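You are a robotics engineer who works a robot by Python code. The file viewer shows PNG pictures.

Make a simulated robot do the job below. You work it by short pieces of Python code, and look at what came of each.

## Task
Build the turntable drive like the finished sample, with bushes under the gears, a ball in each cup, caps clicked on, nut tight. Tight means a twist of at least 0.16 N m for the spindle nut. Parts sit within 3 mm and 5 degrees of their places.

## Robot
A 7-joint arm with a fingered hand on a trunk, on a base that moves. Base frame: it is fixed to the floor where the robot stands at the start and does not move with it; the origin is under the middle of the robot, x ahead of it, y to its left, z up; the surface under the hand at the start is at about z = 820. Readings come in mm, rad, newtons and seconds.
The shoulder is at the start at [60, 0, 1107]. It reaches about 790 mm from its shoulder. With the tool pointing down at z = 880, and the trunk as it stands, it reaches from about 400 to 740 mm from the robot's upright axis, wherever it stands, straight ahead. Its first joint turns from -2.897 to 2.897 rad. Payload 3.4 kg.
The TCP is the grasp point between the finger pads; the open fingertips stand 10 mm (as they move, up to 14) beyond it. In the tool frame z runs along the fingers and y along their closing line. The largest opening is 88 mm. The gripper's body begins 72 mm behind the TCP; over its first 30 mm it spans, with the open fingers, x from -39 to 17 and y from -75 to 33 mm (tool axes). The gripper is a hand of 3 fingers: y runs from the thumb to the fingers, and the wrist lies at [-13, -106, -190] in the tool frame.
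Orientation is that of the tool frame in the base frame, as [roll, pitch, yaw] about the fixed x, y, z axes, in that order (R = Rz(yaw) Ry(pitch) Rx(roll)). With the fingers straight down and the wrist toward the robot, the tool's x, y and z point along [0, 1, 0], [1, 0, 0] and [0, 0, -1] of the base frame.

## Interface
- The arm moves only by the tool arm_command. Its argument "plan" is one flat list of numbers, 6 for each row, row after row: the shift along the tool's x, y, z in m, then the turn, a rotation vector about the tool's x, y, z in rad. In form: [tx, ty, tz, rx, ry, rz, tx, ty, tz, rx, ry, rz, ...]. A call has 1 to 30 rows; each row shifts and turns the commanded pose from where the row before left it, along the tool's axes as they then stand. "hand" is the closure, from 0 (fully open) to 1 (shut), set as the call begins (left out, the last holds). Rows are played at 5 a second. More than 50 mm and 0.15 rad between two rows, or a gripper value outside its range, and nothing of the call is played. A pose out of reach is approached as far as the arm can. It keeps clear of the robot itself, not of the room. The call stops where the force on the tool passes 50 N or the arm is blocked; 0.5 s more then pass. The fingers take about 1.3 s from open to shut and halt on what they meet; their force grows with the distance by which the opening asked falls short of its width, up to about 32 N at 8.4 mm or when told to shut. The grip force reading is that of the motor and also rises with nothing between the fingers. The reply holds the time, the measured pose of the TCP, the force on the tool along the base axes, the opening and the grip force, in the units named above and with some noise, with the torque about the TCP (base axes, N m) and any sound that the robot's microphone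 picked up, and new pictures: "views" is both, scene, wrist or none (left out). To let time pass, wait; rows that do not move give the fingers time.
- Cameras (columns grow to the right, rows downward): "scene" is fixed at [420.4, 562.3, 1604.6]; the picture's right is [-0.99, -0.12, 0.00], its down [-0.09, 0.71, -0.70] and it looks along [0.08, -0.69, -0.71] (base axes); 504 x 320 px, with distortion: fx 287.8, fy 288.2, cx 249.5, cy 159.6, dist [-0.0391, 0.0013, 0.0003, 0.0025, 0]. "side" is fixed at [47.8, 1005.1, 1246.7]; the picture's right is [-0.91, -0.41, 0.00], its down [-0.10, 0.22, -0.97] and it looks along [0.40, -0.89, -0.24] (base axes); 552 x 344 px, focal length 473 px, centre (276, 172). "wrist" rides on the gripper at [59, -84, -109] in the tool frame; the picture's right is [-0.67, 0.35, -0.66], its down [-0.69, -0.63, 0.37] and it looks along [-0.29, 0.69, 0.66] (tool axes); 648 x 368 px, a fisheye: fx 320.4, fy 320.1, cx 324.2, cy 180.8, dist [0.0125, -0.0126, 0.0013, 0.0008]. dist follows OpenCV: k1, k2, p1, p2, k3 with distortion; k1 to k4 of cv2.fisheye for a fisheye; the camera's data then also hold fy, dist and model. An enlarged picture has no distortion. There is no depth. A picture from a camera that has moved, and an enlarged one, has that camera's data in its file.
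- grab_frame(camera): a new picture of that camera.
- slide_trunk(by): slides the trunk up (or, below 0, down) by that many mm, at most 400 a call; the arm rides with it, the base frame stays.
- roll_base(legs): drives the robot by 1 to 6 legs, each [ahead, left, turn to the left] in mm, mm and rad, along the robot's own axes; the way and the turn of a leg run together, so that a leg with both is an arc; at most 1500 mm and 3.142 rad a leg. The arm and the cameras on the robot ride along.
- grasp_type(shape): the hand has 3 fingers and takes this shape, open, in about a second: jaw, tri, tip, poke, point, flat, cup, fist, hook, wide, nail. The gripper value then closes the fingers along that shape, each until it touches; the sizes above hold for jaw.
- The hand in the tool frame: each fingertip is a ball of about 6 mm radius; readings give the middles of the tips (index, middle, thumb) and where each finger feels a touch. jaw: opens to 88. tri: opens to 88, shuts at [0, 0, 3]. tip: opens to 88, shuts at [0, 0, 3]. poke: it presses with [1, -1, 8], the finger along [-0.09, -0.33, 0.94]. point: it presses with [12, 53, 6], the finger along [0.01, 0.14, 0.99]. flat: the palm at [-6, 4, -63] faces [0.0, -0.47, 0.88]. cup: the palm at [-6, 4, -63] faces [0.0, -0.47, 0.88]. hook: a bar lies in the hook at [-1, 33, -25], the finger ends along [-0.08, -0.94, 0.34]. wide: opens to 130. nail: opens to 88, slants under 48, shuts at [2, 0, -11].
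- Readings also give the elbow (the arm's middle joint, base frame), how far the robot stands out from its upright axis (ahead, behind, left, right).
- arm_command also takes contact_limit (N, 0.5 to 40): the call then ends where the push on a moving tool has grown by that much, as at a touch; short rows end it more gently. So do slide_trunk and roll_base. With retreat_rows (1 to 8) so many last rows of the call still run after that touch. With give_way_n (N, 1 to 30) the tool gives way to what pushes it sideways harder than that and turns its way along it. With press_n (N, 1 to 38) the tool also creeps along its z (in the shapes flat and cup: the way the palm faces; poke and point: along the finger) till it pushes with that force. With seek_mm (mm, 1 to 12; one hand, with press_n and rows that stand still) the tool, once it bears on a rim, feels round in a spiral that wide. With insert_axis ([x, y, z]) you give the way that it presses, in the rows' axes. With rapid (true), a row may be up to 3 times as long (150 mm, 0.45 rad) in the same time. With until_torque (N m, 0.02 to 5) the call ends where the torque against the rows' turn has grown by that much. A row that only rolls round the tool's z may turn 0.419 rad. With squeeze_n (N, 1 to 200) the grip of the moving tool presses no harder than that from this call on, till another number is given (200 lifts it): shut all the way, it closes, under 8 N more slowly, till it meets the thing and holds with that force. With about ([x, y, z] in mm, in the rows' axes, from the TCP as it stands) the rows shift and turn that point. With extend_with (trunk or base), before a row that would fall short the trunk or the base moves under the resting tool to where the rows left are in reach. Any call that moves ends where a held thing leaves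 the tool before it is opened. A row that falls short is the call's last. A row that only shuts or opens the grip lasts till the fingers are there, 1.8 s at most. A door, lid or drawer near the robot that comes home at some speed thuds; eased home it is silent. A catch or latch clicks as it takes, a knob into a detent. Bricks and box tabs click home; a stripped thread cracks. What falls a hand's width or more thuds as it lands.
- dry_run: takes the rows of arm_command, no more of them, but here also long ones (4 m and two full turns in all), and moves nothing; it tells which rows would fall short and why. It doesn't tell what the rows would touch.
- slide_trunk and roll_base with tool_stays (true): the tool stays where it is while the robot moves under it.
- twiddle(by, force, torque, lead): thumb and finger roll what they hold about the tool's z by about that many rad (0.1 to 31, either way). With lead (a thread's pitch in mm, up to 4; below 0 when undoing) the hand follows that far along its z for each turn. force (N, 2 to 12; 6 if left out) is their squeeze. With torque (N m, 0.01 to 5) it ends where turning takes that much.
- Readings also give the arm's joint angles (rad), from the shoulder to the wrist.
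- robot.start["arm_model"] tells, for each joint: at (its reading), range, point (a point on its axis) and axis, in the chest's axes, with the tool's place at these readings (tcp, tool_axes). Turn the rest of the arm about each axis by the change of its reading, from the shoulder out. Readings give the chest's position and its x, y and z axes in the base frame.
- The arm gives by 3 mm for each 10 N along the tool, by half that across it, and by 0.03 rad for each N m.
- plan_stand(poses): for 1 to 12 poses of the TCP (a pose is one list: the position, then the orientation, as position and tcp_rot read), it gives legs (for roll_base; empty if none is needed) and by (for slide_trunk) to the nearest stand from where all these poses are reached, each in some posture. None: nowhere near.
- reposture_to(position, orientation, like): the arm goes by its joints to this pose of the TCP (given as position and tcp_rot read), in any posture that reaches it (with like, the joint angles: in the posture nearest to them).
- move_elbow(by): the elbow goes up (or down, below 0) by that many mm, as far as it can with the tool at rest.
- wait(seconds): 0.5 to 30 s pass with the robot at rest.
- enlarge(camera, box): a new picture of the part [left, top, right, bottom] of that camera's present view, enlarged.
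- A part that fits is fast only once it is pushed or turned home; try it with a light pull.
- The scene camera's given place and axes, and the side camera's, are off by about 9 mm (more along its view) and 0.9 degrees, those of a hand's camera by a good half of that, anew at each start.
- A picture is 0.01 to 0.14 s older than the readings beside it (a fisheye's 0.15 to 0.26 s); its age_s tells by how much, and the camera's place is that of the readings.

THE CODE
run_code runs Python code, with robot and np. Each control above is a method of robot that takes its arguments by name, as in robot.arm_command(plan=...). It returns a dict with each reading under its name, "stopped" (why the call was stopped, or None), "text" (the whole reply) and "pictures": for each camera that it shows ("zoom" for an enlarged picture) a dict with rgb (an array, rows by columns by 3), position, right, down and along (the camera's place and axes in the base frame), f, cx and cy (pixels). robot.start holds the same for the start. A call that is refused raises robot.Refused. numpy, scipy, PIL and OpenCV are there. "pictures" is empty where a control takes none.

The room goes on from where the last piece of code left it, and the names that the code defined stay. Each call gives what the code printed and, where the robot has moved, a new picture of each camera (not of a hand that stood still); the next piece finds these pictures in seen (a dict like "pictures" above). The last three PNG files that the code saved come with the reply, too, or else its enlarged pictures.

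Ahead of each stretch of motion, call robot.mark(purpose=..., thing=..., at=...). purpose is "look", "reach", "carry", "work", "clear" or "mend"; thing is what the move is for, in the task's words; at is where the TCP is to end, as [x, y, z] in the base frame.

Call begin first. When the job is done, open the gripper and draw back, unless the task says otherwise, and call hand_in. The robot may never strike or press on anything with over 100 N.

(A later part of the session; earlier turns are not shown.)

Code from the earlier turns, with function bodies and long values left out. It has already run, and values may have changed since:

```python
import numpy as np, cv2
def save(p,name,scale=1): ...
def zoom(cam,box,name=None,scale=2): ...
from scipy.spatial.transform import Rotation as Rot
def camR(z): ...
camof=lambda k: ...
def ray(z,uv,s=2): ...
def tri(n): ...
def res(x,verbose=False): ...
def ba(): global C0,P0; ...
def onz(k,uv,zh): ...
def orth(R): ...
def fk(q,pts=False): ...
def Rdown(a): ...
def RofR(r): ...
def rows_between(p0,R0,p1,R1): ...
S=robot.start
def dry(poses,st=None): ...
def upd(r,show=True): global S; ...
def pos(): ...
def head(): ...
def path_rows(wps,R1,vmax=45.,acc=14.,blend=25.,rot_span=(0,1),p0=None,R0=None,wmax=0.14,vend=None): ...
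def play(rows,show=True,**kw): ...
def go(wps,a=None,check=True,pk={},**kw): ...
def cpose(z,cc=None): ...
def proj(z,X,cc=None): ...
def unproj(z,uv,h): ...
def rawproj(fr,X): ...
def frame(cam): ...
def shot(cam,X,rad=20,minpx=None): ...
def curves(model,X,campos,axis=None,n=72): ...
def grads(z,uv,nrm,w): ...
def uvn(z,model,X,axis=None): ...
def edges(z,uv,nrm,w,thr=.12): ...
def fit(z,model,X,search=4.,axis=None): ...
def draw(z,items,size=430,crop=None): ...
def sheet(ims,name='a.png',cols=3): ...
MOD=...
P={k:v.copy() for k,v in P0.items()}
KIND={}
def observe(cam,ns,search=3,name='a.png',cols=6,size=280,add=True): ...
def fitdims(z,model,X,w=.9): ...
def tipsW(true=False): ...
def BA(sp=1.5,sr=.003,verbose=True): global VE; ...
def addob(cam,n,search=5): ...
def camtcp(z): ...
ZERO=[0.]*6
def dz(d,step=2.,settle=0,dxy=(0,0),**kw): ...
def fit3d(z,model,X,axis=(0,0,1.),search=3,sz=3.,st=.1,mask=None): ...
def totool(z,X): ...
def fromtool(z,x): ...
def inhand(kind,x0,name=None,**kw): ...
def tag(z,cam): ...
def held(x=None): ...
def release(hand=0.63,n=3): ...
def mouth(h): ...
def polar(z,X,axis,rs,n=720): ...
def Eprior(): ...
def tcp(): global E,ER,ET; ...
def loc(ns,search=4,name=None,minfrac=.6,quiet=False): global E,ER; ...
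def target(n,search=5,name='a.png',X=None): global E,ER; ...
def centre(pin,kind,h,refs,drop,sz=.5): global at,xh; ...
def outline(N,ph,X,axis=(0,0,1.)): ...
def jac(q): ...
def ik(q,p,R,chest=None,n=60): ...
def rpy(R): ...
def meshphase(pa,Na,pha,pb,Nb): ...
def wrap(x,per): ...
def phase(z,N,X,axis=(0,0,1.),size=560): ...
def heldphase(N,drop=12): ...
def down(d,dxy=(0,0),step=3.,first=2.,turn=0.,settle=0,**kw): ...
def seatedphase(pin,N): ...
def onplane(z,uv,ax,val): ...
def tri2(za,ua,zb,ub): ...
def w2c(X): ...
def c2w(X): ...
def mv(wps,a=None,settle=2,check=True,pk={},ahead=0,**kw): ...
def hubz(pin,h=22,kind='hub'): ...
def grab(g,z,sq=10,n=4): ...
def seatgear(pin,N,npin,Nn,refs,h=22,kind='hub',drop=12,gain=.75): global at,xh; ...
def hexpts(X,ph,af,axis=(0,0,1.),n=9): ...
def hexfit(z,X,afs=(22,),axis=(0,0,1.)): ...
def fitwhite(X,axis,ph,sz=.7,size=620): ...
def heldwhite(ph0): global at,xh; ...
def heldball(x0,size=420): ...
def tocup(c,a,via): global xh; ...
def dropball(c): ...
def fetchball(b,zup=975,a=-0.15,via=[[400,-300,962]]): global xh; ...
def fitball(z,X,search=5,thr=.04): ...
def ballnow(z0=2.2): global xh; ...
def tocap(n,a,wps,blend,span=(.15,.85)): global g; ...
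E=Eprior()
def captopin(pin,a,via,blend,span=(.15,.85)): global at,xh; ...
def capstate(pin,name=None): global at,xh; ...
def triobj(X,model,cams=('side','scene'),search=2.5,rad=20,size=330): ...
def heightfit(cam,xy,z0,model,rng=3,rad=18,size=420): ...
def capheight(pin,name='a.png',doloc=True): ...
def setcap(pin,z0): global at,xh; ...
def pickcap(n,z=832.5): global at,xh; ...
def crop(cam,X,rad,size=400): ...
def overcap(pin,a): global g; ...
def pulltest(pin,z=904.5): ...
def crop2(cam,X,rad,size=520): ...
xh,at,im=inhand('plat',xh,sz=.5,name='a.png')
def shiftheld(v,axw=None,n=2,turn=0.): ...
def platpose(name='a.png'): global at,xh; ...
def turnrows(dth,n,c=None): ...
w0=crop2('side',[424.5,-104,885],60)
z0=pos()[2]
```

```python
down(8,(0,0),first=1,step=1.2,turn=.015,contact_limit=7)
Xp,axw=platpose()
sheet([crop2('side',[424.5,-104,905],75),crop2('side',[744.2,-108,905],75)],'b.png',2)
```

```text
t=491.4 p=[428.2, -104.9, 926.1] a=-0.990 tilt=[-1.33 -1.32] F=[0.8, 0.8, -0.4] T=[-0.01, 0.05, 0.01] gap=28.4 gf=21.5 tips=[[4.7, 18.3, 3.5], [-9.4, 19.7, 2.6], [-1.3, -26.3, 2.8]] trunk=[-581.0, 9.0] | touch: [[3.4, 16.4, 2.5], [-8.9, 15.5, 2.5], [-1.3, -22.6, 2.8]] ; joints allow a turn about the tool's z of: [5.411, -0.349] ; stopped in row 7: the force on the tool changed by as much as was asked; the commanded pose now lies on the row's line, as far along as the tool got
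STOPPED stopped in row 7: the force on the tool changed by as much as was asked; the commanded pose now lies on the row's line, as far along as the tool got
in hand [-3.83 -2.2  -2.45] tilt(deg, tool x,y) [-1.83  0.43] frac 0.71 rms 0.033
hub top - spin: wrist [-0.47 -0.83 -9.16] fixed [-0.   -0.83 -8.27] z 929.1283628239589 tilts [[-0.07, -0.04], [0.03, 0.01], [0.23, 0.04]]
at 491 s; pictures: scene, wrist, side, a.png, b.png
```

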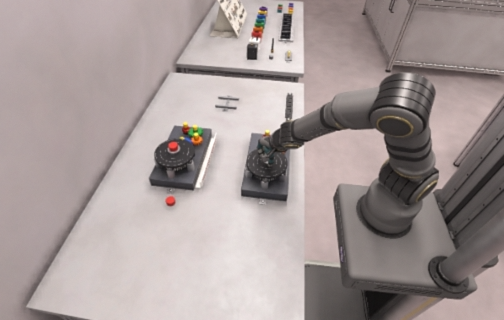

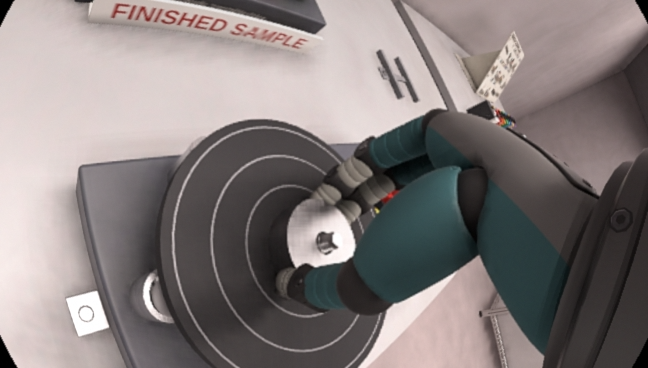

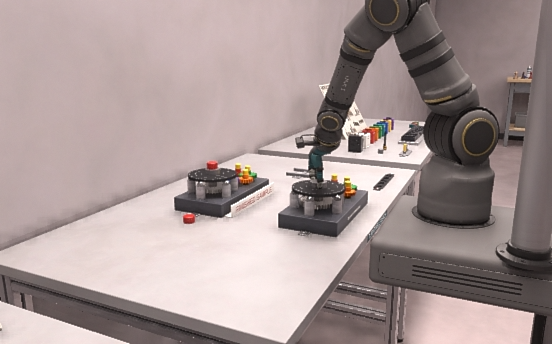

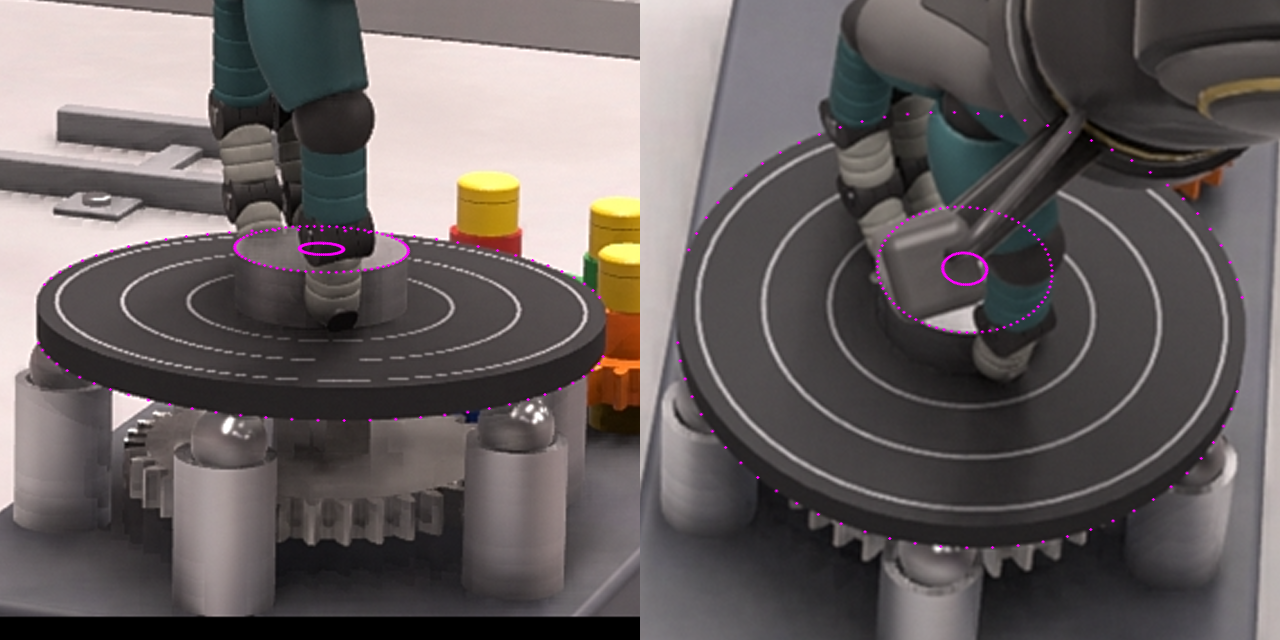

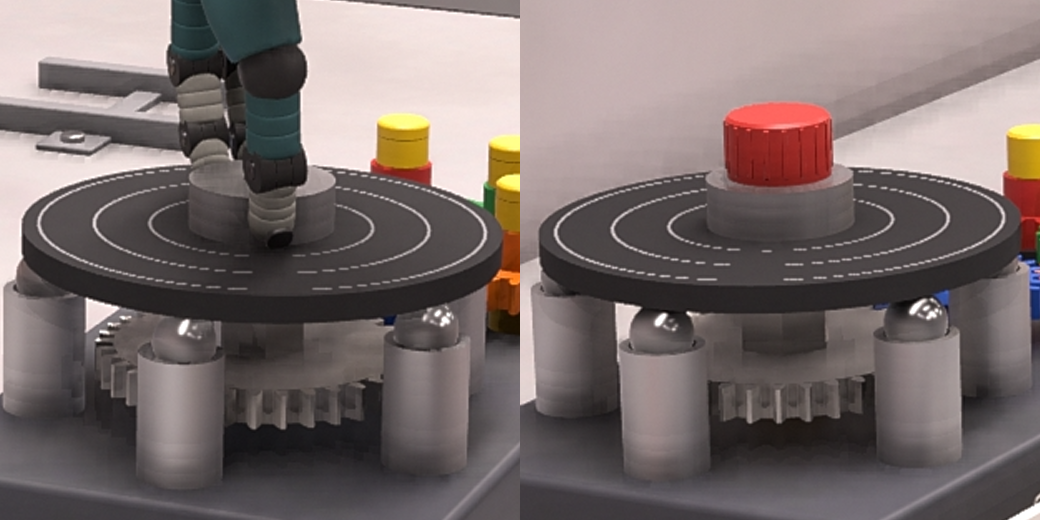

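```python
robot.mark(purpose='clear',thing='platter',at=[float(P['spin'][0]),float(P['spin'][1]),975])
release(0.36,2)
X=P['nut'].copy()
for it in range(2): X,ims=triobj(X,MOD['nut'],rad=26,size=450); print('nut',X)
for cam in('side','scene'): print(fitdims(shot(cam,X,26),MOD['nut'],X))
Xs=P['Snut'].copy()
for it in range(2): Xs,ims2=triobj(Xs,MOD['nut'],rad=26,size=450); print('sample nut',Xs)
md=[('c',0,21.,'near'),('c',-14,69.,'far'),('c',-22,69.,'near')]
Xh,_=triobj(np.r_[Xs[:2],929.3],md,rad=80); print('sample hub top',Xh)
Xh,_=triobj(np.r_[P['spin'][:2],929.3],md,rad=80); print('own hub top',Xh)
sheet(ims+ims2,'a.png',2)
```

```text
t=492.9 p=[427.4, -104.1, 925.1] a=-0.990 tilt=[-1.26 -1.42] F=[-0.5, 0.2, -0.3] T=[-0.04, 0.0, 0.0] gap=56.9 gf=0.0 tips=[[5.1, 34.1, 3.3], [-9.4, 34.2, 4.6], [0.9, -35.2, 1.5]] trunk=[-581.0, 9.0] | mean force: [0.25, 0.14, 0.82] ; joints allow a turn about the tool's z of: [5.411, -0.349]
nut [730.76  33.92 836.26]
nut [730.14  34.91 837.76]
[('c', np.float64(13.64)), ('c', np.float64(15.61)), ('s', np.float64(15.28))]
[('c', np.float64(15.14)), ('c', np.float64(15.1)), ('s', np.float64(15.42))]
sample nut [ 745.22 -111.2   946.59]
sample nut [ 745.24 -111.21  946.54]
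sample hub top [ 744.52 -109.81  929.69]
own hub top [ 424.67 -104.37  929.2 ]
at 493 s; pictures: scene, wrist, side, a.png
```

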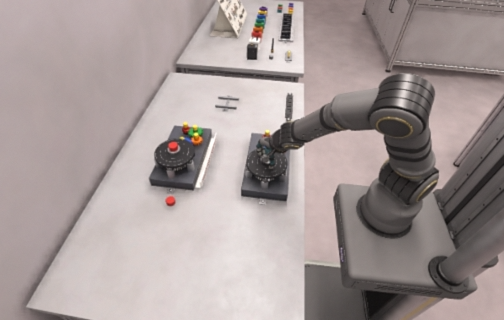

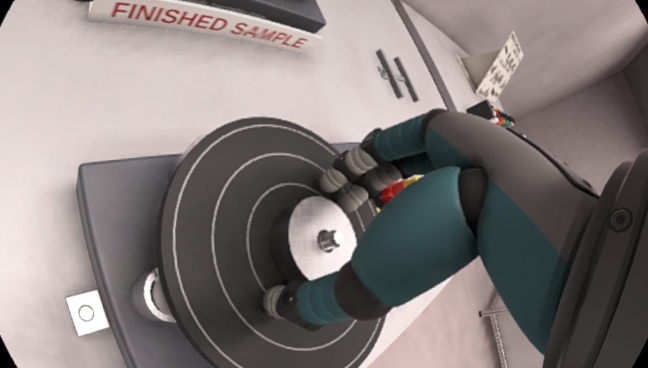

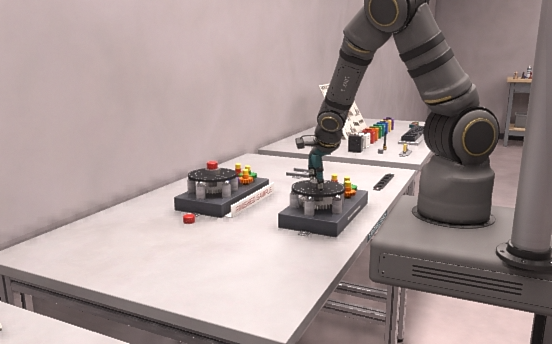

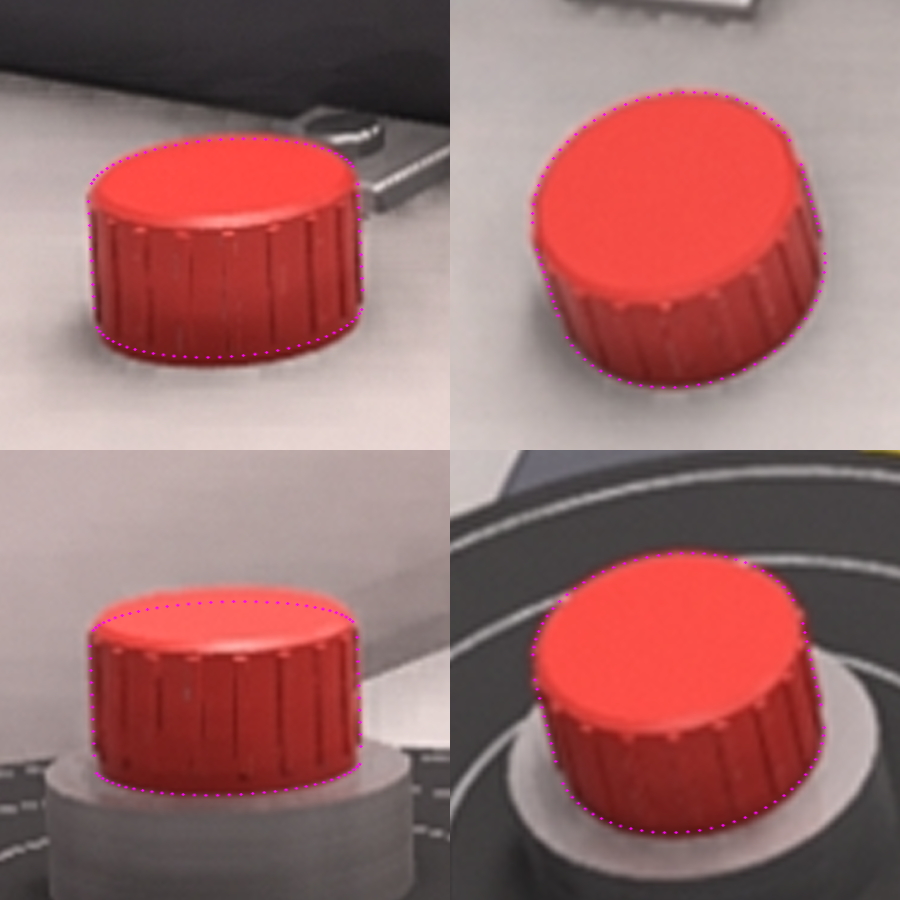

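```python
P['nut']=np.array([730.3,34.7,837.5]); a=-0.05
robot.mark(purpose='reach',thing='nut',at=[float(P['nut'][0]),float(P['nut'][1]),833])
g=P['nut'].copy(); t0=tcp()
mv([[t0[0],t0[1],975],[g[0]-15,g[1],965],[g[0],g[1],876]],a=a,settle=0,pk=dict(blend=[24,70],rot_span=(.1,.8)),ahead=44)
upd(robot.grasp_type(shape='tip'))
print(S['joint angles'],S['elbow'])
```

```text
t=496.0 p=[731.0, 34.9, 878.4] a=-0.052 tilt=[ 0.15 -0.06] F=[0.4, 0.3, -0.9] T=[0.03, 0.02, 0.0] gap=56.9 gf=0.1 tips=[[5.1, 34.1, 3.3], [-9.4, 34.2, 4.6], [0.9, -35.2, 1.5]] trunk=[-581.0, 9.0] | joints allow a turn about the tool's z of: [0.873, -0.175]
t=496.9 p=[731.1, 35.0, 878.3] a=-0.052 tilt=[ 0.15 -0.06] F=[0.2, 0.5, 0.5] T=[-0.02, 0.0, 0.0] gap=87.9 gf=0.0 tips=[[0.2, 49.2, 2.2], [-8.0, -3.2, -35.2], [-0.1, -50.2, 0.9]] trunk=[-581.0, 9.0] | 
[0.396, 1.208, 0.609, 0.962, 2.258, -0.506, -2.763] [328.4, 4.1, 1175.2]
at 497 s; pictures: scene, wrist, side
```

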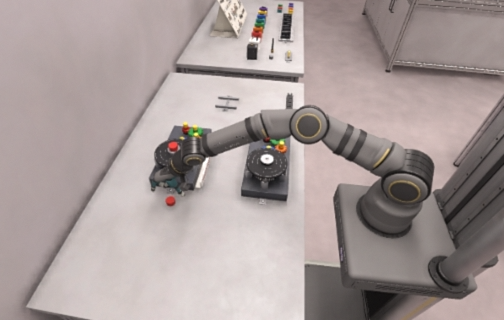

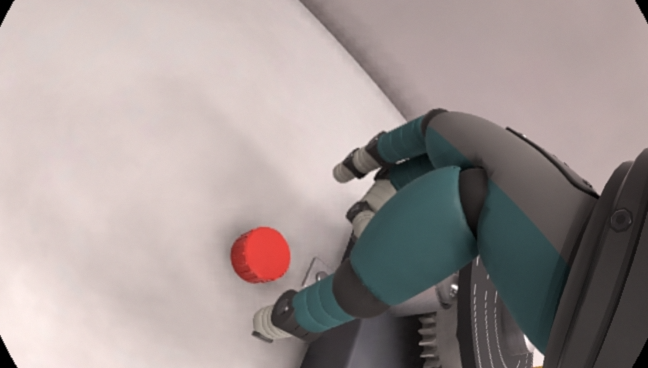

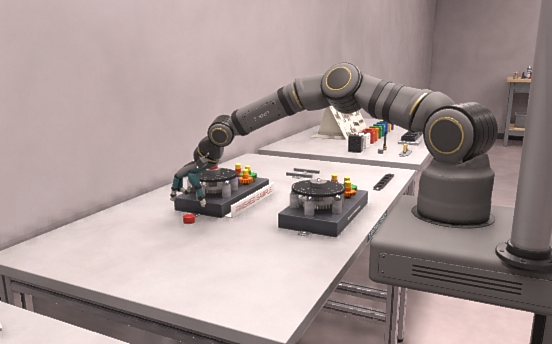

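```python
MOD['nut']=[('c',-1.0,14.9,'far'),('c',-18,14.9,'near'),('s',-3,-15,15.3)]
tcp(); z=shot('wrist',P['nut']-E,30); X,inf=fit(z,MOD['nut'],P['nut']-E,6); print(inf['frac'],inf['rms'])
print(fitdims(z,MOD['nut'],X))
sheet([draw(z,[(MOD['nut'],X)],size=800,crop=(X-[0,0,8],24))],'a.png',1)
print('nut in cam frame',X,'E prior',E,'nut in tool',totool(frame('wrist'),X))
for cam in('side','scene'):
    zz=shot(cam,P['nut'],26); Xi,inf=fit(zz,MOD['nut'],P['nut'],2.5); print(cam,Xi,inf['frac'])
```

```text
0.8953488372093024 0.029602362394534648
[('c', np.float64(14.94)), ('c', np.float64(14.83)), ('s', np.float64(15.23))]
nut in cam frame [731.3   35.43 836.51] E prior [-0.18 -0.16  0.99] nut in tool [ 0.12 -0.3  39.81]
side [730.95  33.82 837.5 ] 0.6976744186046512
scene [730.53  34.23 837.5 ] 0.7906976744186046
at 497 s; pictures: a.png
```

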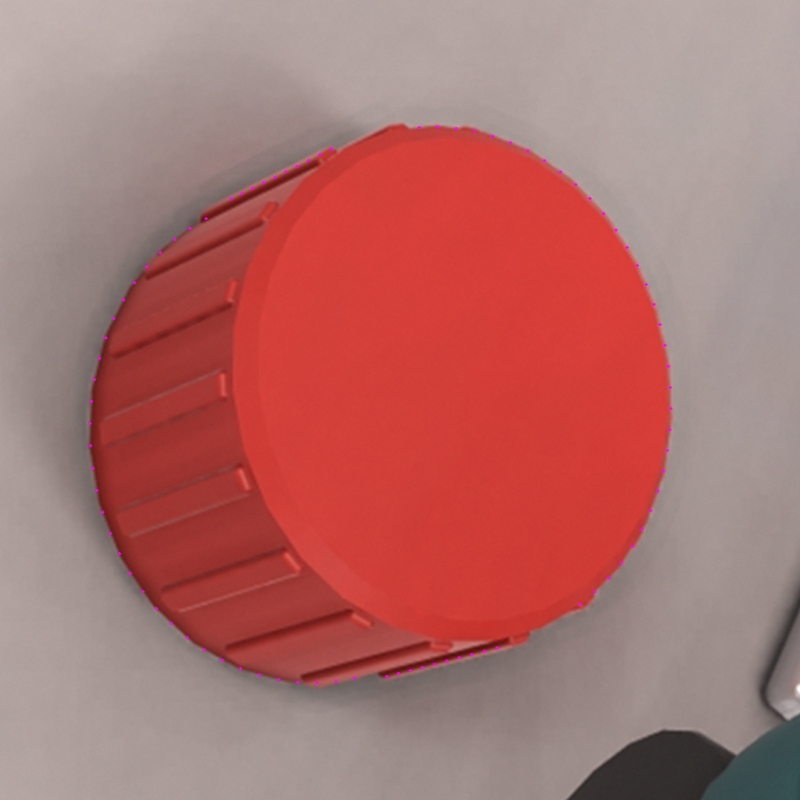

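```python
X=target('nut',name=None)
g=P['nut']-Rdown(a)@np.array([0,-.3,0]); t0=tcp()
mv([[g[0],g[1],t0[2]-10],[g[0],g[1],833.8]],a=a,settle=2,pk=dict(acc=7,blend=4),hand=0.48)
xh,at,im=inhand('nut',[0,0,-3.7],sz=1.,st=.003,name='a.png')
```

```text
nut E [-1.18 -0.61  1.34] frac 0.87 rms 0.028 reading-true [0.82 0.29 0.64]
t=499.2 p=[731.8, 33.1, 833.8] a=-0.052 tilt=[ 0.15 -0.06] F=[0.1, -0.4, -0.5] T=[-0.01, 0.0, -0.01] gap=44.4 gf=0.0 tips=[[0.4, 29.4, 2.9], [-8.3, -3.2, -39.6], [0.3, -29.0, 1.6]] trunk=[-581.0, 9.0] | mean force: [0.03, -0.34, -0.21] ; joints allow a turn about the tool's z of: [0.873, 0.0]
in hand [ 0.03 -1.08 -3.98] tilt(deg, tool x,y) [ 0.06 -0.01] frac 0.85 rms 0.028
at 499 s; pictures: scene, wrist, side, a.png
```

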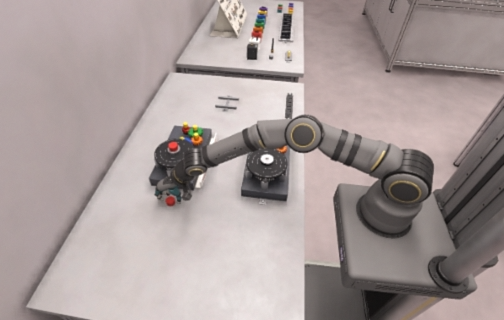

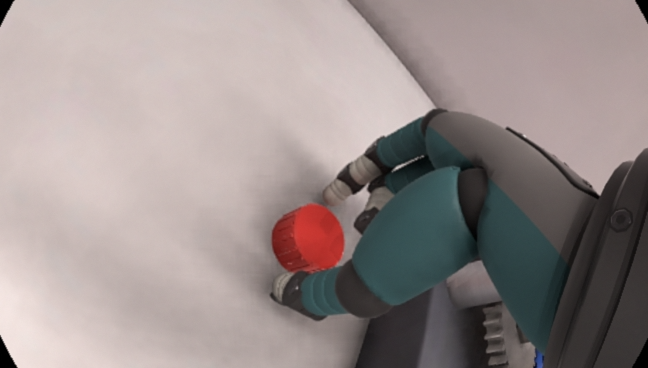

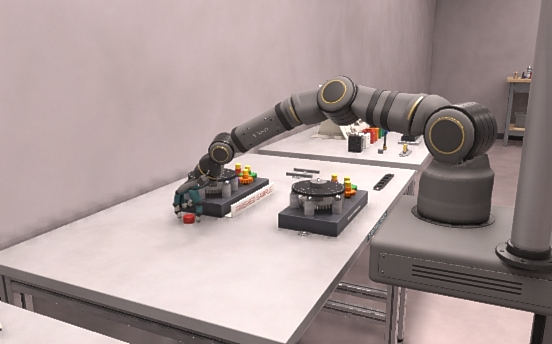

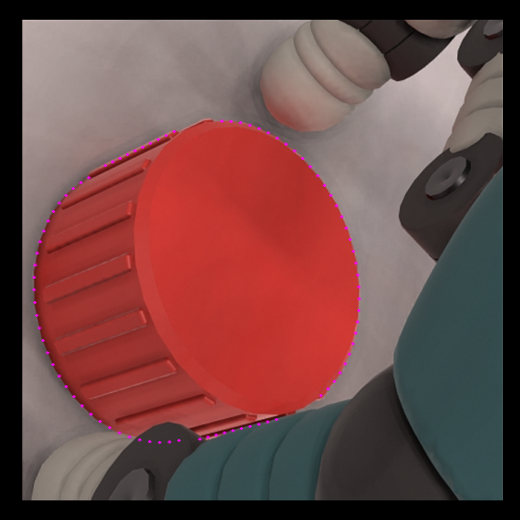

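```python
play([ZERO]*3,hand=1.0,squeeze_n=8)
xh,at,im=inhand('nut',xh,sz=.3,name='a.png')
t0=tcp()
for a_ in(-.5,-.2,0.15,.5):
    gg=P['spin']
    rows=path_rows([[t0[0],t0[1],985],[gg[0],gg[1],985],[gg[0],gg[1],943]],Rdown(a_),p0=t0,blend=[80,18],rot_span=(.2,.85),acc=10)
    print(a_,len(rows),robot.dry_run(plan=[float(v) for r in rows[:30] for v in r])['text'][:400])
print(S['joint angles'],S['elbow'])
```

```text
t=501.0 p=[731.8, 33.2, 833.8] a=-0.052 tilt=[ 0.15 -0.06] F=[0.8, 0.3, 0.2] T=[0.01, 0.0, 0.01] gap=25.5 gf=8.2 tips=[[0.3, 17.8, 3.2], [-7.4, -2.9, -44.2], [0.3, -19.1, 2.1]] trunk=[-581.0, 9.0] | mean force: [-0.08, -0.06, 0.02] ; touch: [[0.0, 15.1, 2.8], -, [0.1, -15.2, 3.7]] ; joints allow a turn about the tool's z of: [0.873, 0.0]
in hand [ 0.7   0.33 -3.87] tilt(deg, tool x,y) [-0.39  0.67] frac 0.70 rms 0.026
-0.5 16 every row is in reach
fingertips at the last pose, as now bent (base frame): [[440.0, -114.0, 940.0], [418.0, -111.0, 988.0], [408.0, -96.0, 941.0]]
-0.2 16 every row is in reach
fingertips at the last pose, as now bent (base frame): [[442.0, -109.0, 940.0], [420.0, -113.0, 988.0], [406.0, -102.0, 941.0]]
0.15 16 would fall short: row 14 (row 14: joint 7 at its end (1 is at the shoulder); short by 21.0 mm and 0.017 rad; another posture of the arm reaches the last pose; with extend_with the robot looks for a place from which the rows are in reach)
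fingertips at the last pose, as now bent (base frame): [[442.0, -102.0, 940.0], [423.0, -114.0, 988.0], [406.0, -108.0, 941.0]]
0.5 16 would fall short: row 10, 11, 12 (row 10: joint 7 at its end (1 is at the shoulder); short by 40.0 mm and 0.07 rad; another posture of the arm reaches the last pose; with extend_with the robot looks for a place from which the rows are in reach)
fingertips at the last pose, as now bent (base frame): [[440.0, -96.0, 940.0], [426.0, -114.0, 988.0], [408.0, -114.0, 941.0]]
[0.375, 1.311, 0.586, 0.906, 2.218, -0.45, -2.742] [337.5, 4.5, 1147.2]
at 501 s; pictures: scene, wrist, side, a.png
```

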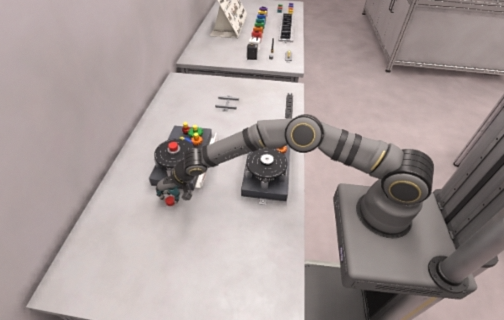

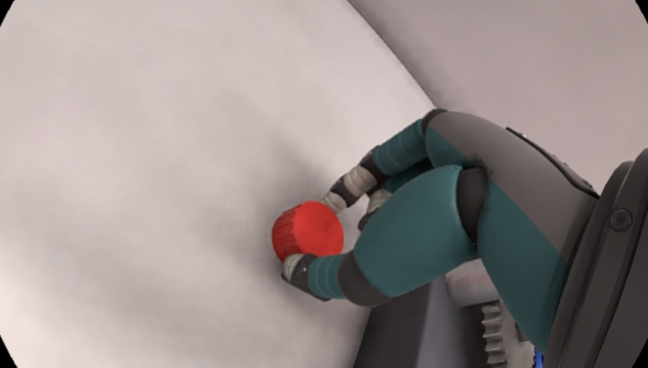

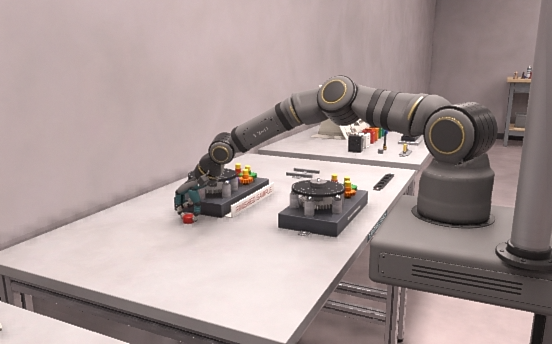

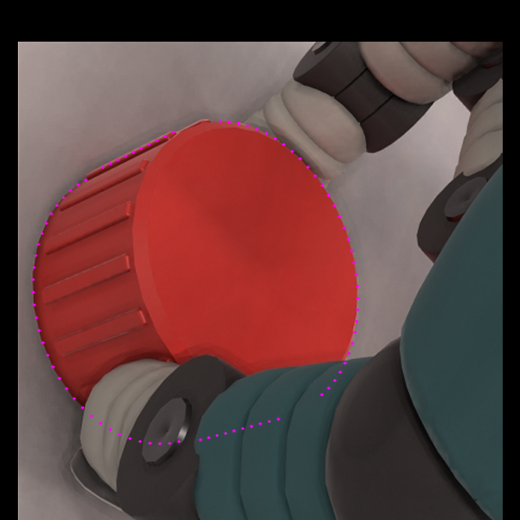

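```python
a=-0.4
robot.mark(purpose='carry',thing='nut',at=[float(P['spin'][0]),float(P['spin'][1]),949])
g=P['spin']-Rdown(a)@np.array([xh[0],xh[1],0]); t0=tcp()
mv([[t0[0],t0[1],992],[g[0],g[1],992],[g[0],g[1],972]],a=a,pk=dict(blend=[80,16],rot_span=(.2,.85),acc=10),ahead=30)
MOD['hubtop']=[('c',0,21.,'all')]; P['hubtop']=np.r_[P['spin'][:2],929.35]; KIND['hubtop']='hubtop'
MOD['spintop']=[('c',0,2.9,'all'),('c',-8.05,5.3,'near')]; P['spintop']=P['spin'].copy(); KIND['spintop']='spintop'
loc(['hubtop','spintop','c4','c5'],name='b.png',minfrac=.5); xh,at,im=inhand('nut',xh,sz=.3,name='a.png')
print('top - spin',held()-P['spin'],'mouth',mouth(18)-P['spin'],S['joint angles'],S['elbow'])
```

```text
t=505.2 p=[424.2, -105.5, 971.2] a=-0.391 tilt=[-0.03  0.01] F=[0.1, 0.4, 0.0] T=[-0.05, 0.02, 0.03] gap=25.1 gf=8.4 tips=[[0.3, 17.8, 3.2], [-8.2, -1.9, -50.2], [0.3, -19.1, 2.1]] trunk=[-581.0, 9.0] | mean force: [0.05, -0.09, -0.11] ; touch: [[0.1, 15.0, 3.1], -, [-0.5, -14.1, 2.4]] ; joints allow a turn about the tool's z of: [0.175, -0.349]
E [ 0.21 -1.81  1.02] rot [-0.  0. -0.] sd [0.44 0.63 1.1 ] {'hubtop': [-0.3, 0.6], 'spintop': [0.5, -0.5]} reading-true [ 0.65  1.23 -0.22]
in hand [ 0.73  0.5  -3.59] tilt(deg, tool x,y) [0.05 0.93] frac 0.69 rms 0.023
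top - spin [-0.24 -2.38 37.61] mouth [-0.55 -2.26 19.61] [1.974, 0.278, 1.428, 2.346, 2.32, -0.169, -2.62] [91.7, -2.1, 1357.2]
at 505 s; pictures: scene, wrist, side, b.png, a.png
```

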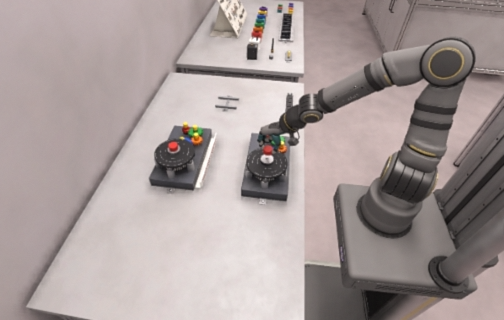

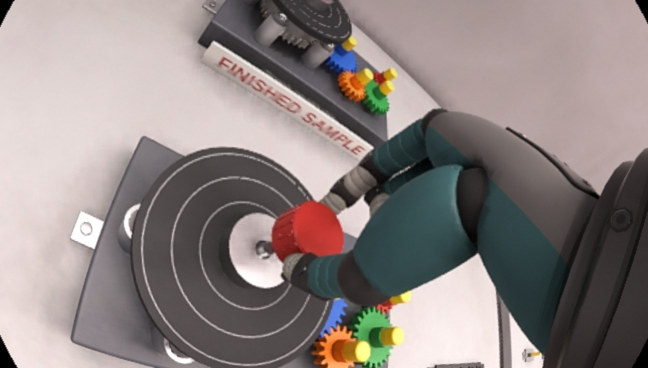

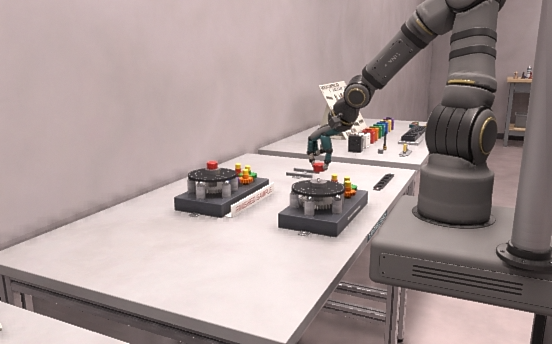

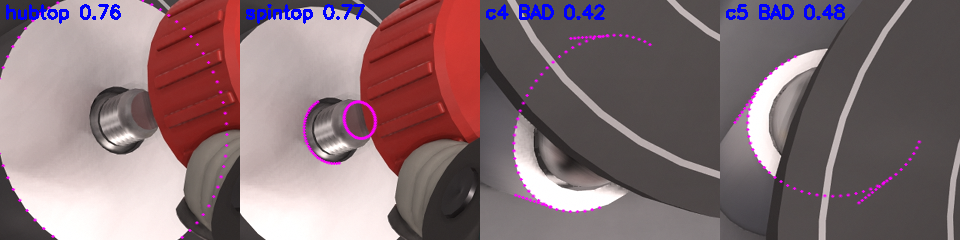

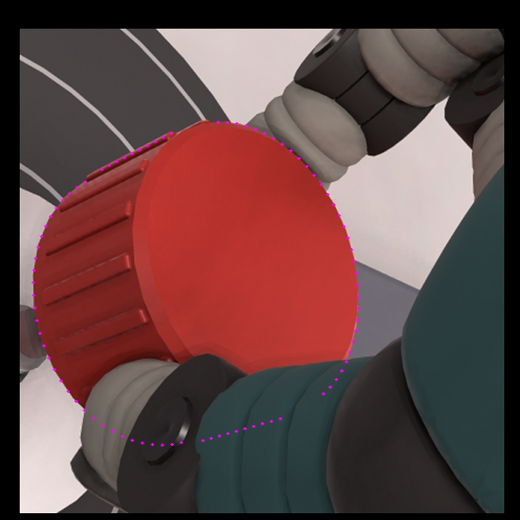

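```python
REF=['hubtop','spintop','c5','onO','onG']
loc(REF,name='b.png',minfrac=.44); xh,at,im=inhand('nut',xh,sz=.3)
print('top - spin',held()-P['spin'],'mouth',mouth(18)-P['spin'])
X=held()
for it in range(2): X,ims=triobj(X,MOD['nut'],rad=26,size=450)
print('fixed',X-P['spin'])
z=shot('wrist',w2c(P['spin']-[0,0,4]),9,minpx=22)
md=[('c',-k*1.0,4.,'near') for k in (0,8)]
im=draw(z,[(md,w2c(P['spin']))],size=900,crop=(w2c(P['spin']-[0,0,4]),9))
sheet([im,np.vstack(ims)[:, :450].repeat(2,1)[:900,:900]],'a.png',2)
```

```text
E [ 0.02 -1.38  1.84] rot [-0.03 -0.    0.09] sd [0.12 0.11 0.2 ] {'hubtop': [-0.2, 1.2], 'spintop': [-0.0, 0.2], 'c5': [-0.2, -0.3], 'onO': [0.6, -0.7], 'onG': [0.1, -0.1]} reading-true [ 0.85  0.8  -1.04]
in hand [ 0.71  0.5  -3.47] tilt(deg, tool x,y) [0.17 0.45] frac 0.67 rms 0.022
top - spin [-0.44 -1.97 38.31] mouth [-0.63 -1.95 20.31]
fixed [-0.06 -1.9  37.77]
at 505 s; pictures: b.png, a.png
```

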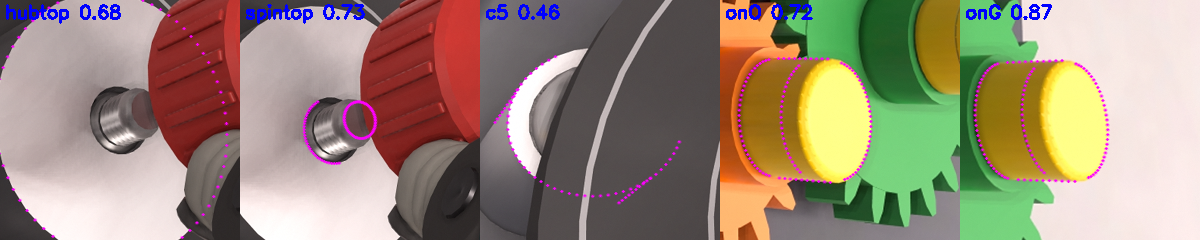

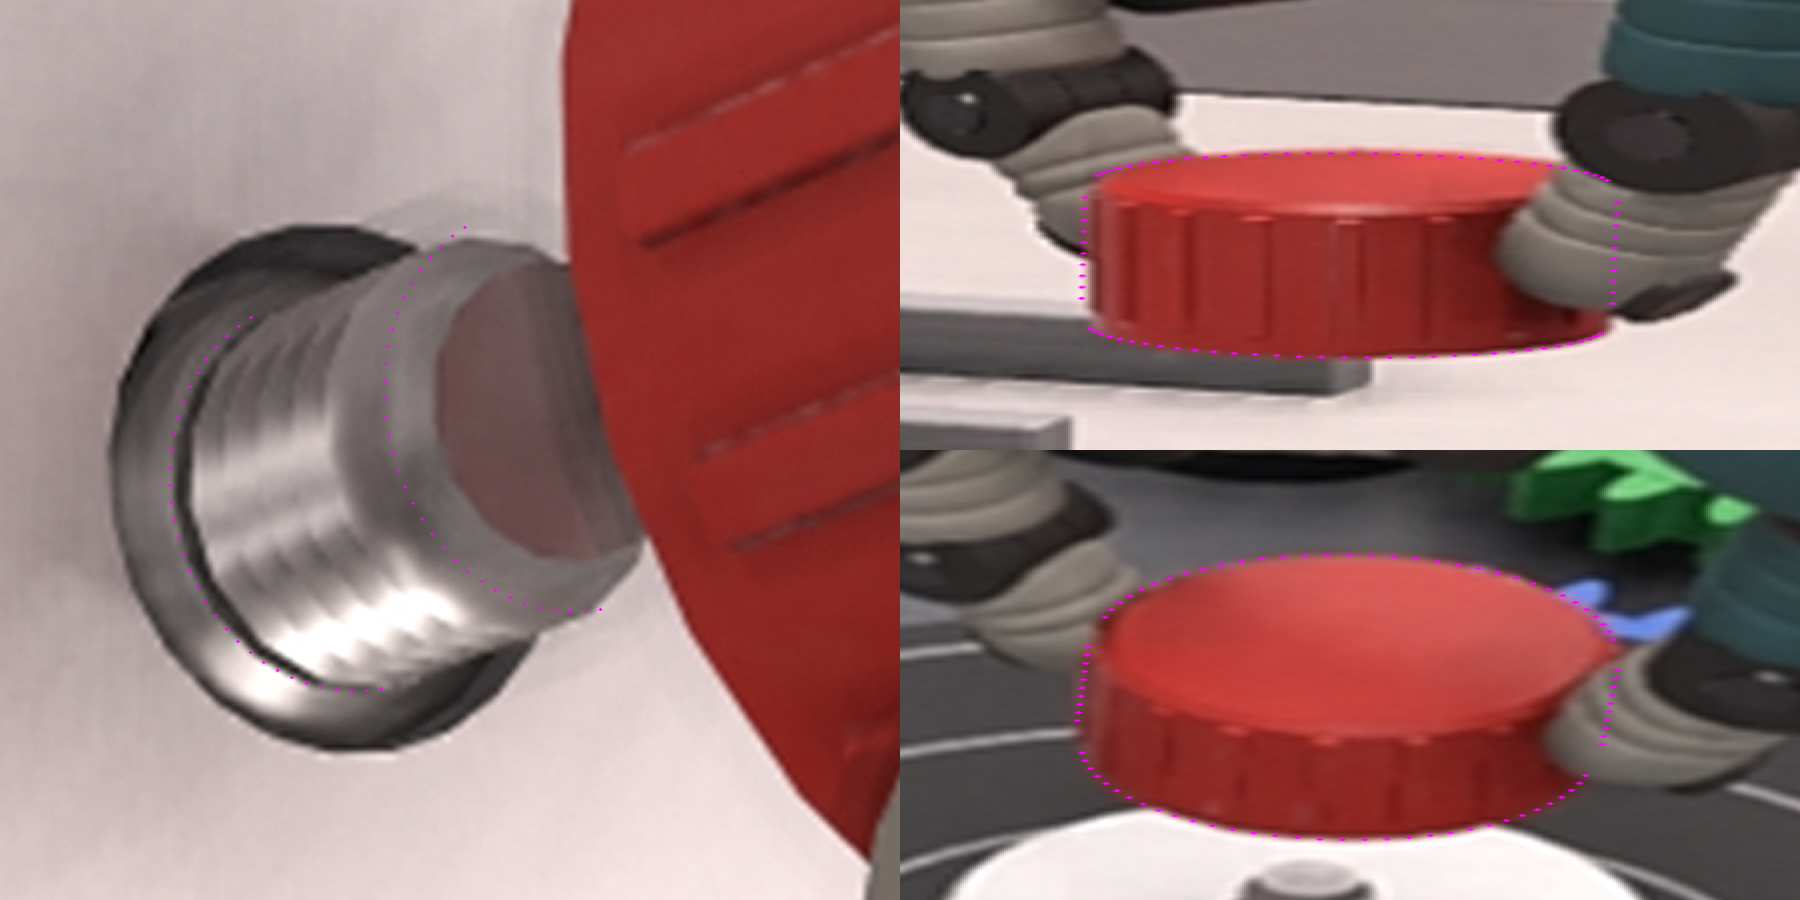

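```python
def nutpose(name='a.png',hand=True):
    global xh,at
    loc(REF,minfrac=.44,quiet=True); xh,at,im=inhand('nut',xh,sz=.3); X=held(); axw=frame('wrist')['tR']@at
    Xf=X.copy()
    for it in range(2): Xf,ims=triobj(Xf,MOD['nut'],rad=26,size=520)
    print('top - spin: wrist',X-P['spin'],'fixed',Xf-P['spin'],'tilt',np.degrees(axw[:2]),'top z',X[2],Xf[2])
    sheet([im]+ims,name,3); return X,Xf,axw
REF=['hubtop','c5','onO','onG']
down(17.5,(.4,1.8),first=4.5,step=4.4,settle=2)
X,Xf,axw=nutpose()
```

```text
t=506.4 p=[423.8, -103.9, 955.5] a=-0.391 tilt=[ 0.03 -0.01] F=[0.4, -0.4, 0.3] T=[0.01, 0.0, 0.01] gap=25.1 gf=7.9 tips=[[0.3, 17.8, 3.2], [-8.2, -1.9, -50.2], [0.3, -19.1, 2.1]] trunk=[-581.0, 9.0] | mean force: [-0.11, 0.15, -0.14] ; touch: [[0.3, 15.1, 3.8], -, [-0.2, -13.6, 3.2]] ; joints allow a turn about the tool's z of: [0.0, -0.349]
in hand [ 0.79  0.43 -3.5 ] tilt(deg, tool x,y) [0.44 0.39] frac 0.69 rms 0.026
top - spin: wrist [ 0.59  0.85 21.41] fixed [ 0.79  0.37 21.  ] tilt [0.62 0.34] top z 958.80527343818 958.3971956319389
at 506 s; pictures: scene, wrist, side, a.png
```

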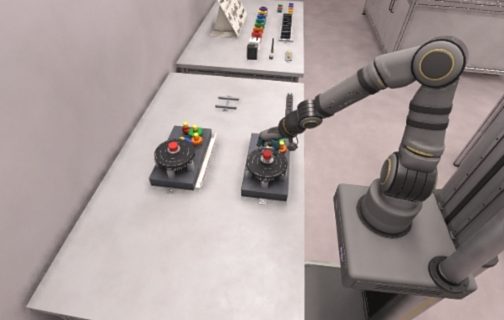

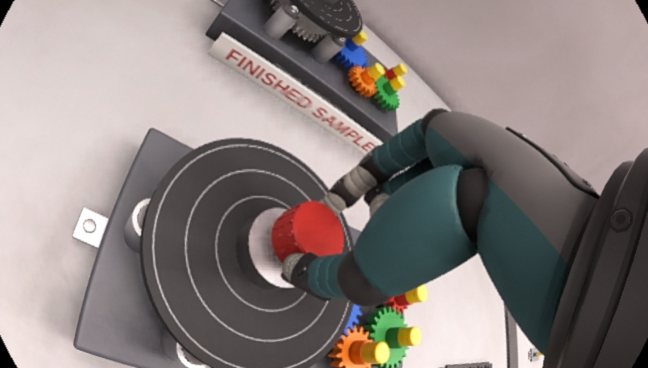

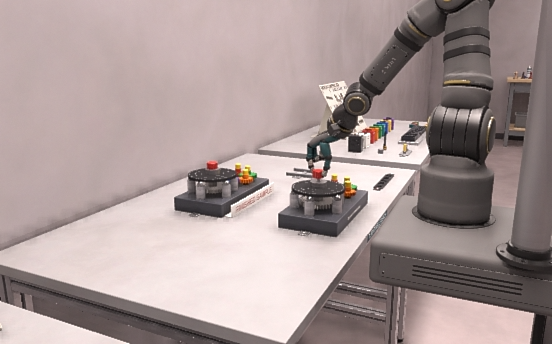

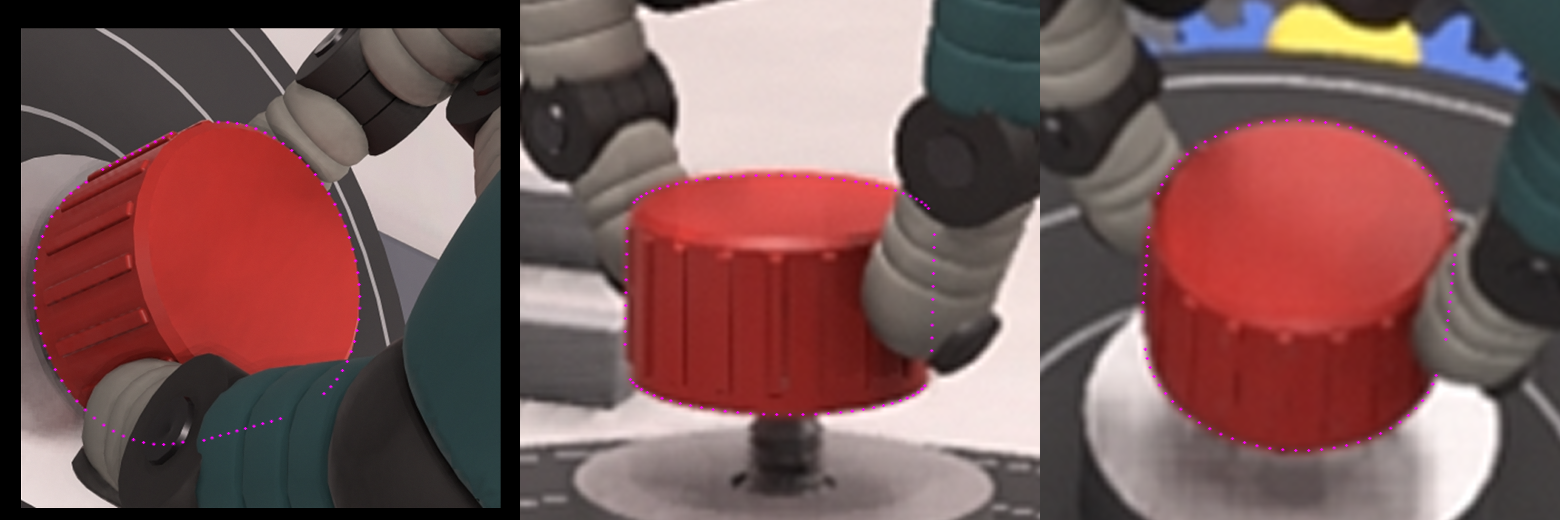

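```python
down(11,(-.5,-.55),first=.8,step=1.1,contact_limit=3)
X,Xf,axw=nutpose()
```

```text
t=508.5 p=[424.8, -105.5, 949.7] a=-0.392 tilt=[-0.12  0.11] F=[-0.7, 1.3, 2.4] T=[0.01, 0.03, 0.01] gap=24.5 gf=8.0 tips=[[0.3, 17.8, 3.2], [-8.2, -1.9, -50.2], [0.3, -19.1, 2.1]] trunk=[-581.0, 9.0] | touch: [[0.0, 14.3, 2.8], -, [-1.1, -14.5, 2.6]] ; joints allow a turn about the tool's z of: [0.0, -0.349] ; stopped in row 8: the force on the tool changed by as much as was asked; the commanded pose now lies on the row's line, as far along as the tool got
STOPPED stopped in row 8: the force on the tool changed by as much as was asked; the commanded pose now lies on the row's line, as far along as the tool got
in hand [ 0.56 -0.03 -3.7 ] tilt(deg, tool x,y) [ 0.37 -0.04] frac 0.67 rms 0.026
top - spin: wrist [-0.11  0.2  15.85] fixed [ 0.   -0.36 15.82] tilt [0.19 0.39] top z 953.2459448270823 953.222763551512
at 509 s; pictures: scene, wrist, side, a.png
```

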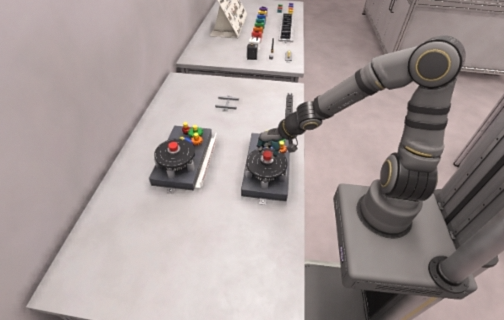

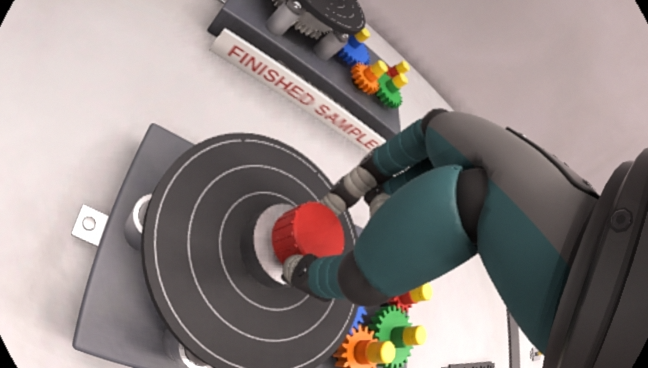

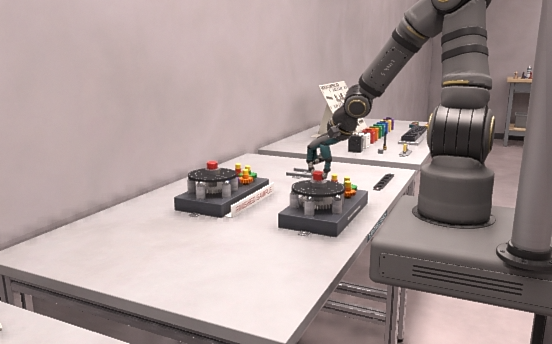

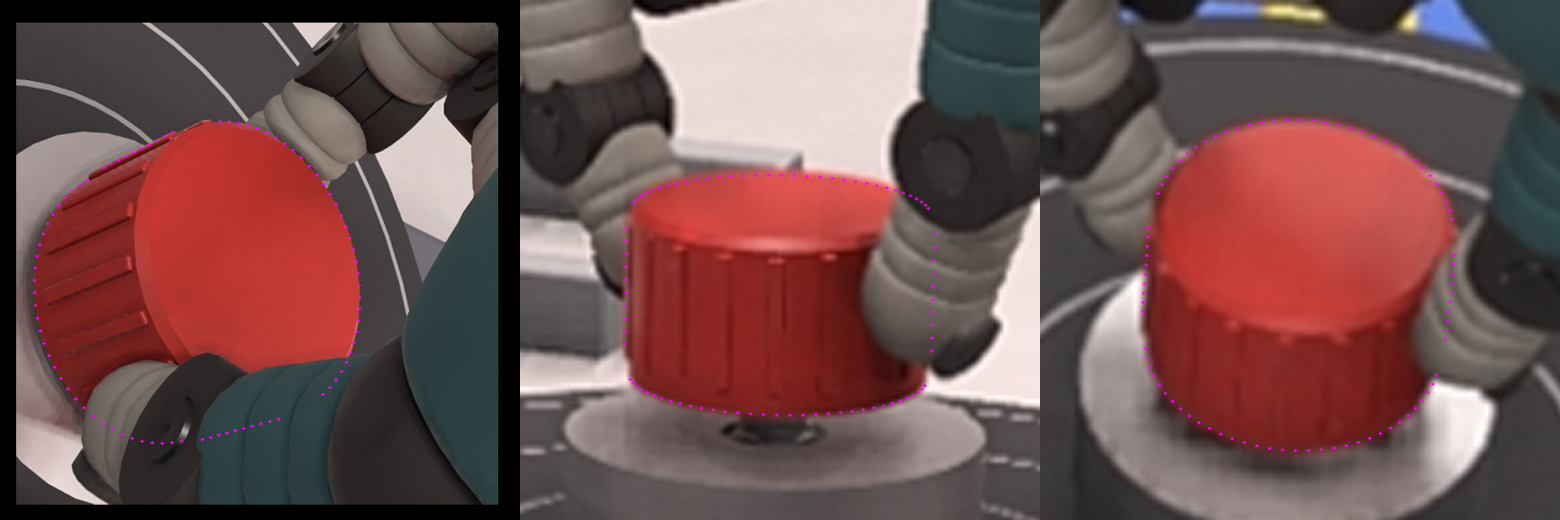

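```python
robot.mark(purpose='work',thing='nut',at=[float(P['spin'][0]),float(P['spin'][1]),944])
r=upd(robot.twiddle(by=3.2,force=6,torque=0.1,lead=1.25)); print(r['text'])
xh=totool(frame('wrist'),w2c(np.r_[P['spin'][:2],952.6]))
X,Xf,axw=nutpose()
```

```text
t=519.3 p=[424.5, -106.0, 949.2] a=-0.391 tilt=[-0.12  0.11] F=[-0.1, -0.3, 0.2] T=[0.0, 0.02, 0.01] gap=31.5 gf=0.2 tips=[[5.9, 21.2, 3.9], [-8.7, -1.6, -42.7], [-5.7, -21.8, 2.1]] trunk=[-581.0, 9.0] | fingers rolled: 3.159 ; strokes: 5
t: 519.3
position: [424.5, -106.0, 949.2]
tcp_rot: [-3.139, -0.001, 1.18]
wrist_force: [-0.1, -0.3, 0.2]
torque: [0.0, 0.02, 0.01]
finger_gap: 31.5
grip_force: 0.2
shape: tip
fingertips: [[5.9, 21.2, 3.9], [-8.7, -1.6, -42.7], [-5.7, -21.8, 2.1]]
joint angles: [1.641, 0.229, 1.072, 2.361, 2.222, -0.061, -2.494]
elbow: [114.7, 3.5, 1357.7]
trunk travel left (down, up): [-581.0, 9.0]
robot x, y, heading: [32.2, 84.1, -0.003]
stands out: [439.0, 272.0, 253.0, 254.0]
chest position: [28.6, 84.0, 1107.1]
chest axes: [[1.0, -0.0017, 0.0005], [0.0017, 1.0, -0.0002], [-0.0005, 0.0002, 1.0]]
fingers rolled: 3.159
strokes: 5
in hand [ 1.16 -0.06 -3.65] tilt(deg, tool x,y) [ 0.39 -0.11] frac 0.80 rms 0.024
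top - spin: wrist [-0.28  0.36 15.27] fixed [ 0.04 -0.24 14.98] tilt [0.14 0.42] top z 952.6678441617429 952.3825668834011
at 519 s; pictures: scene, wrist, side, a.png
```

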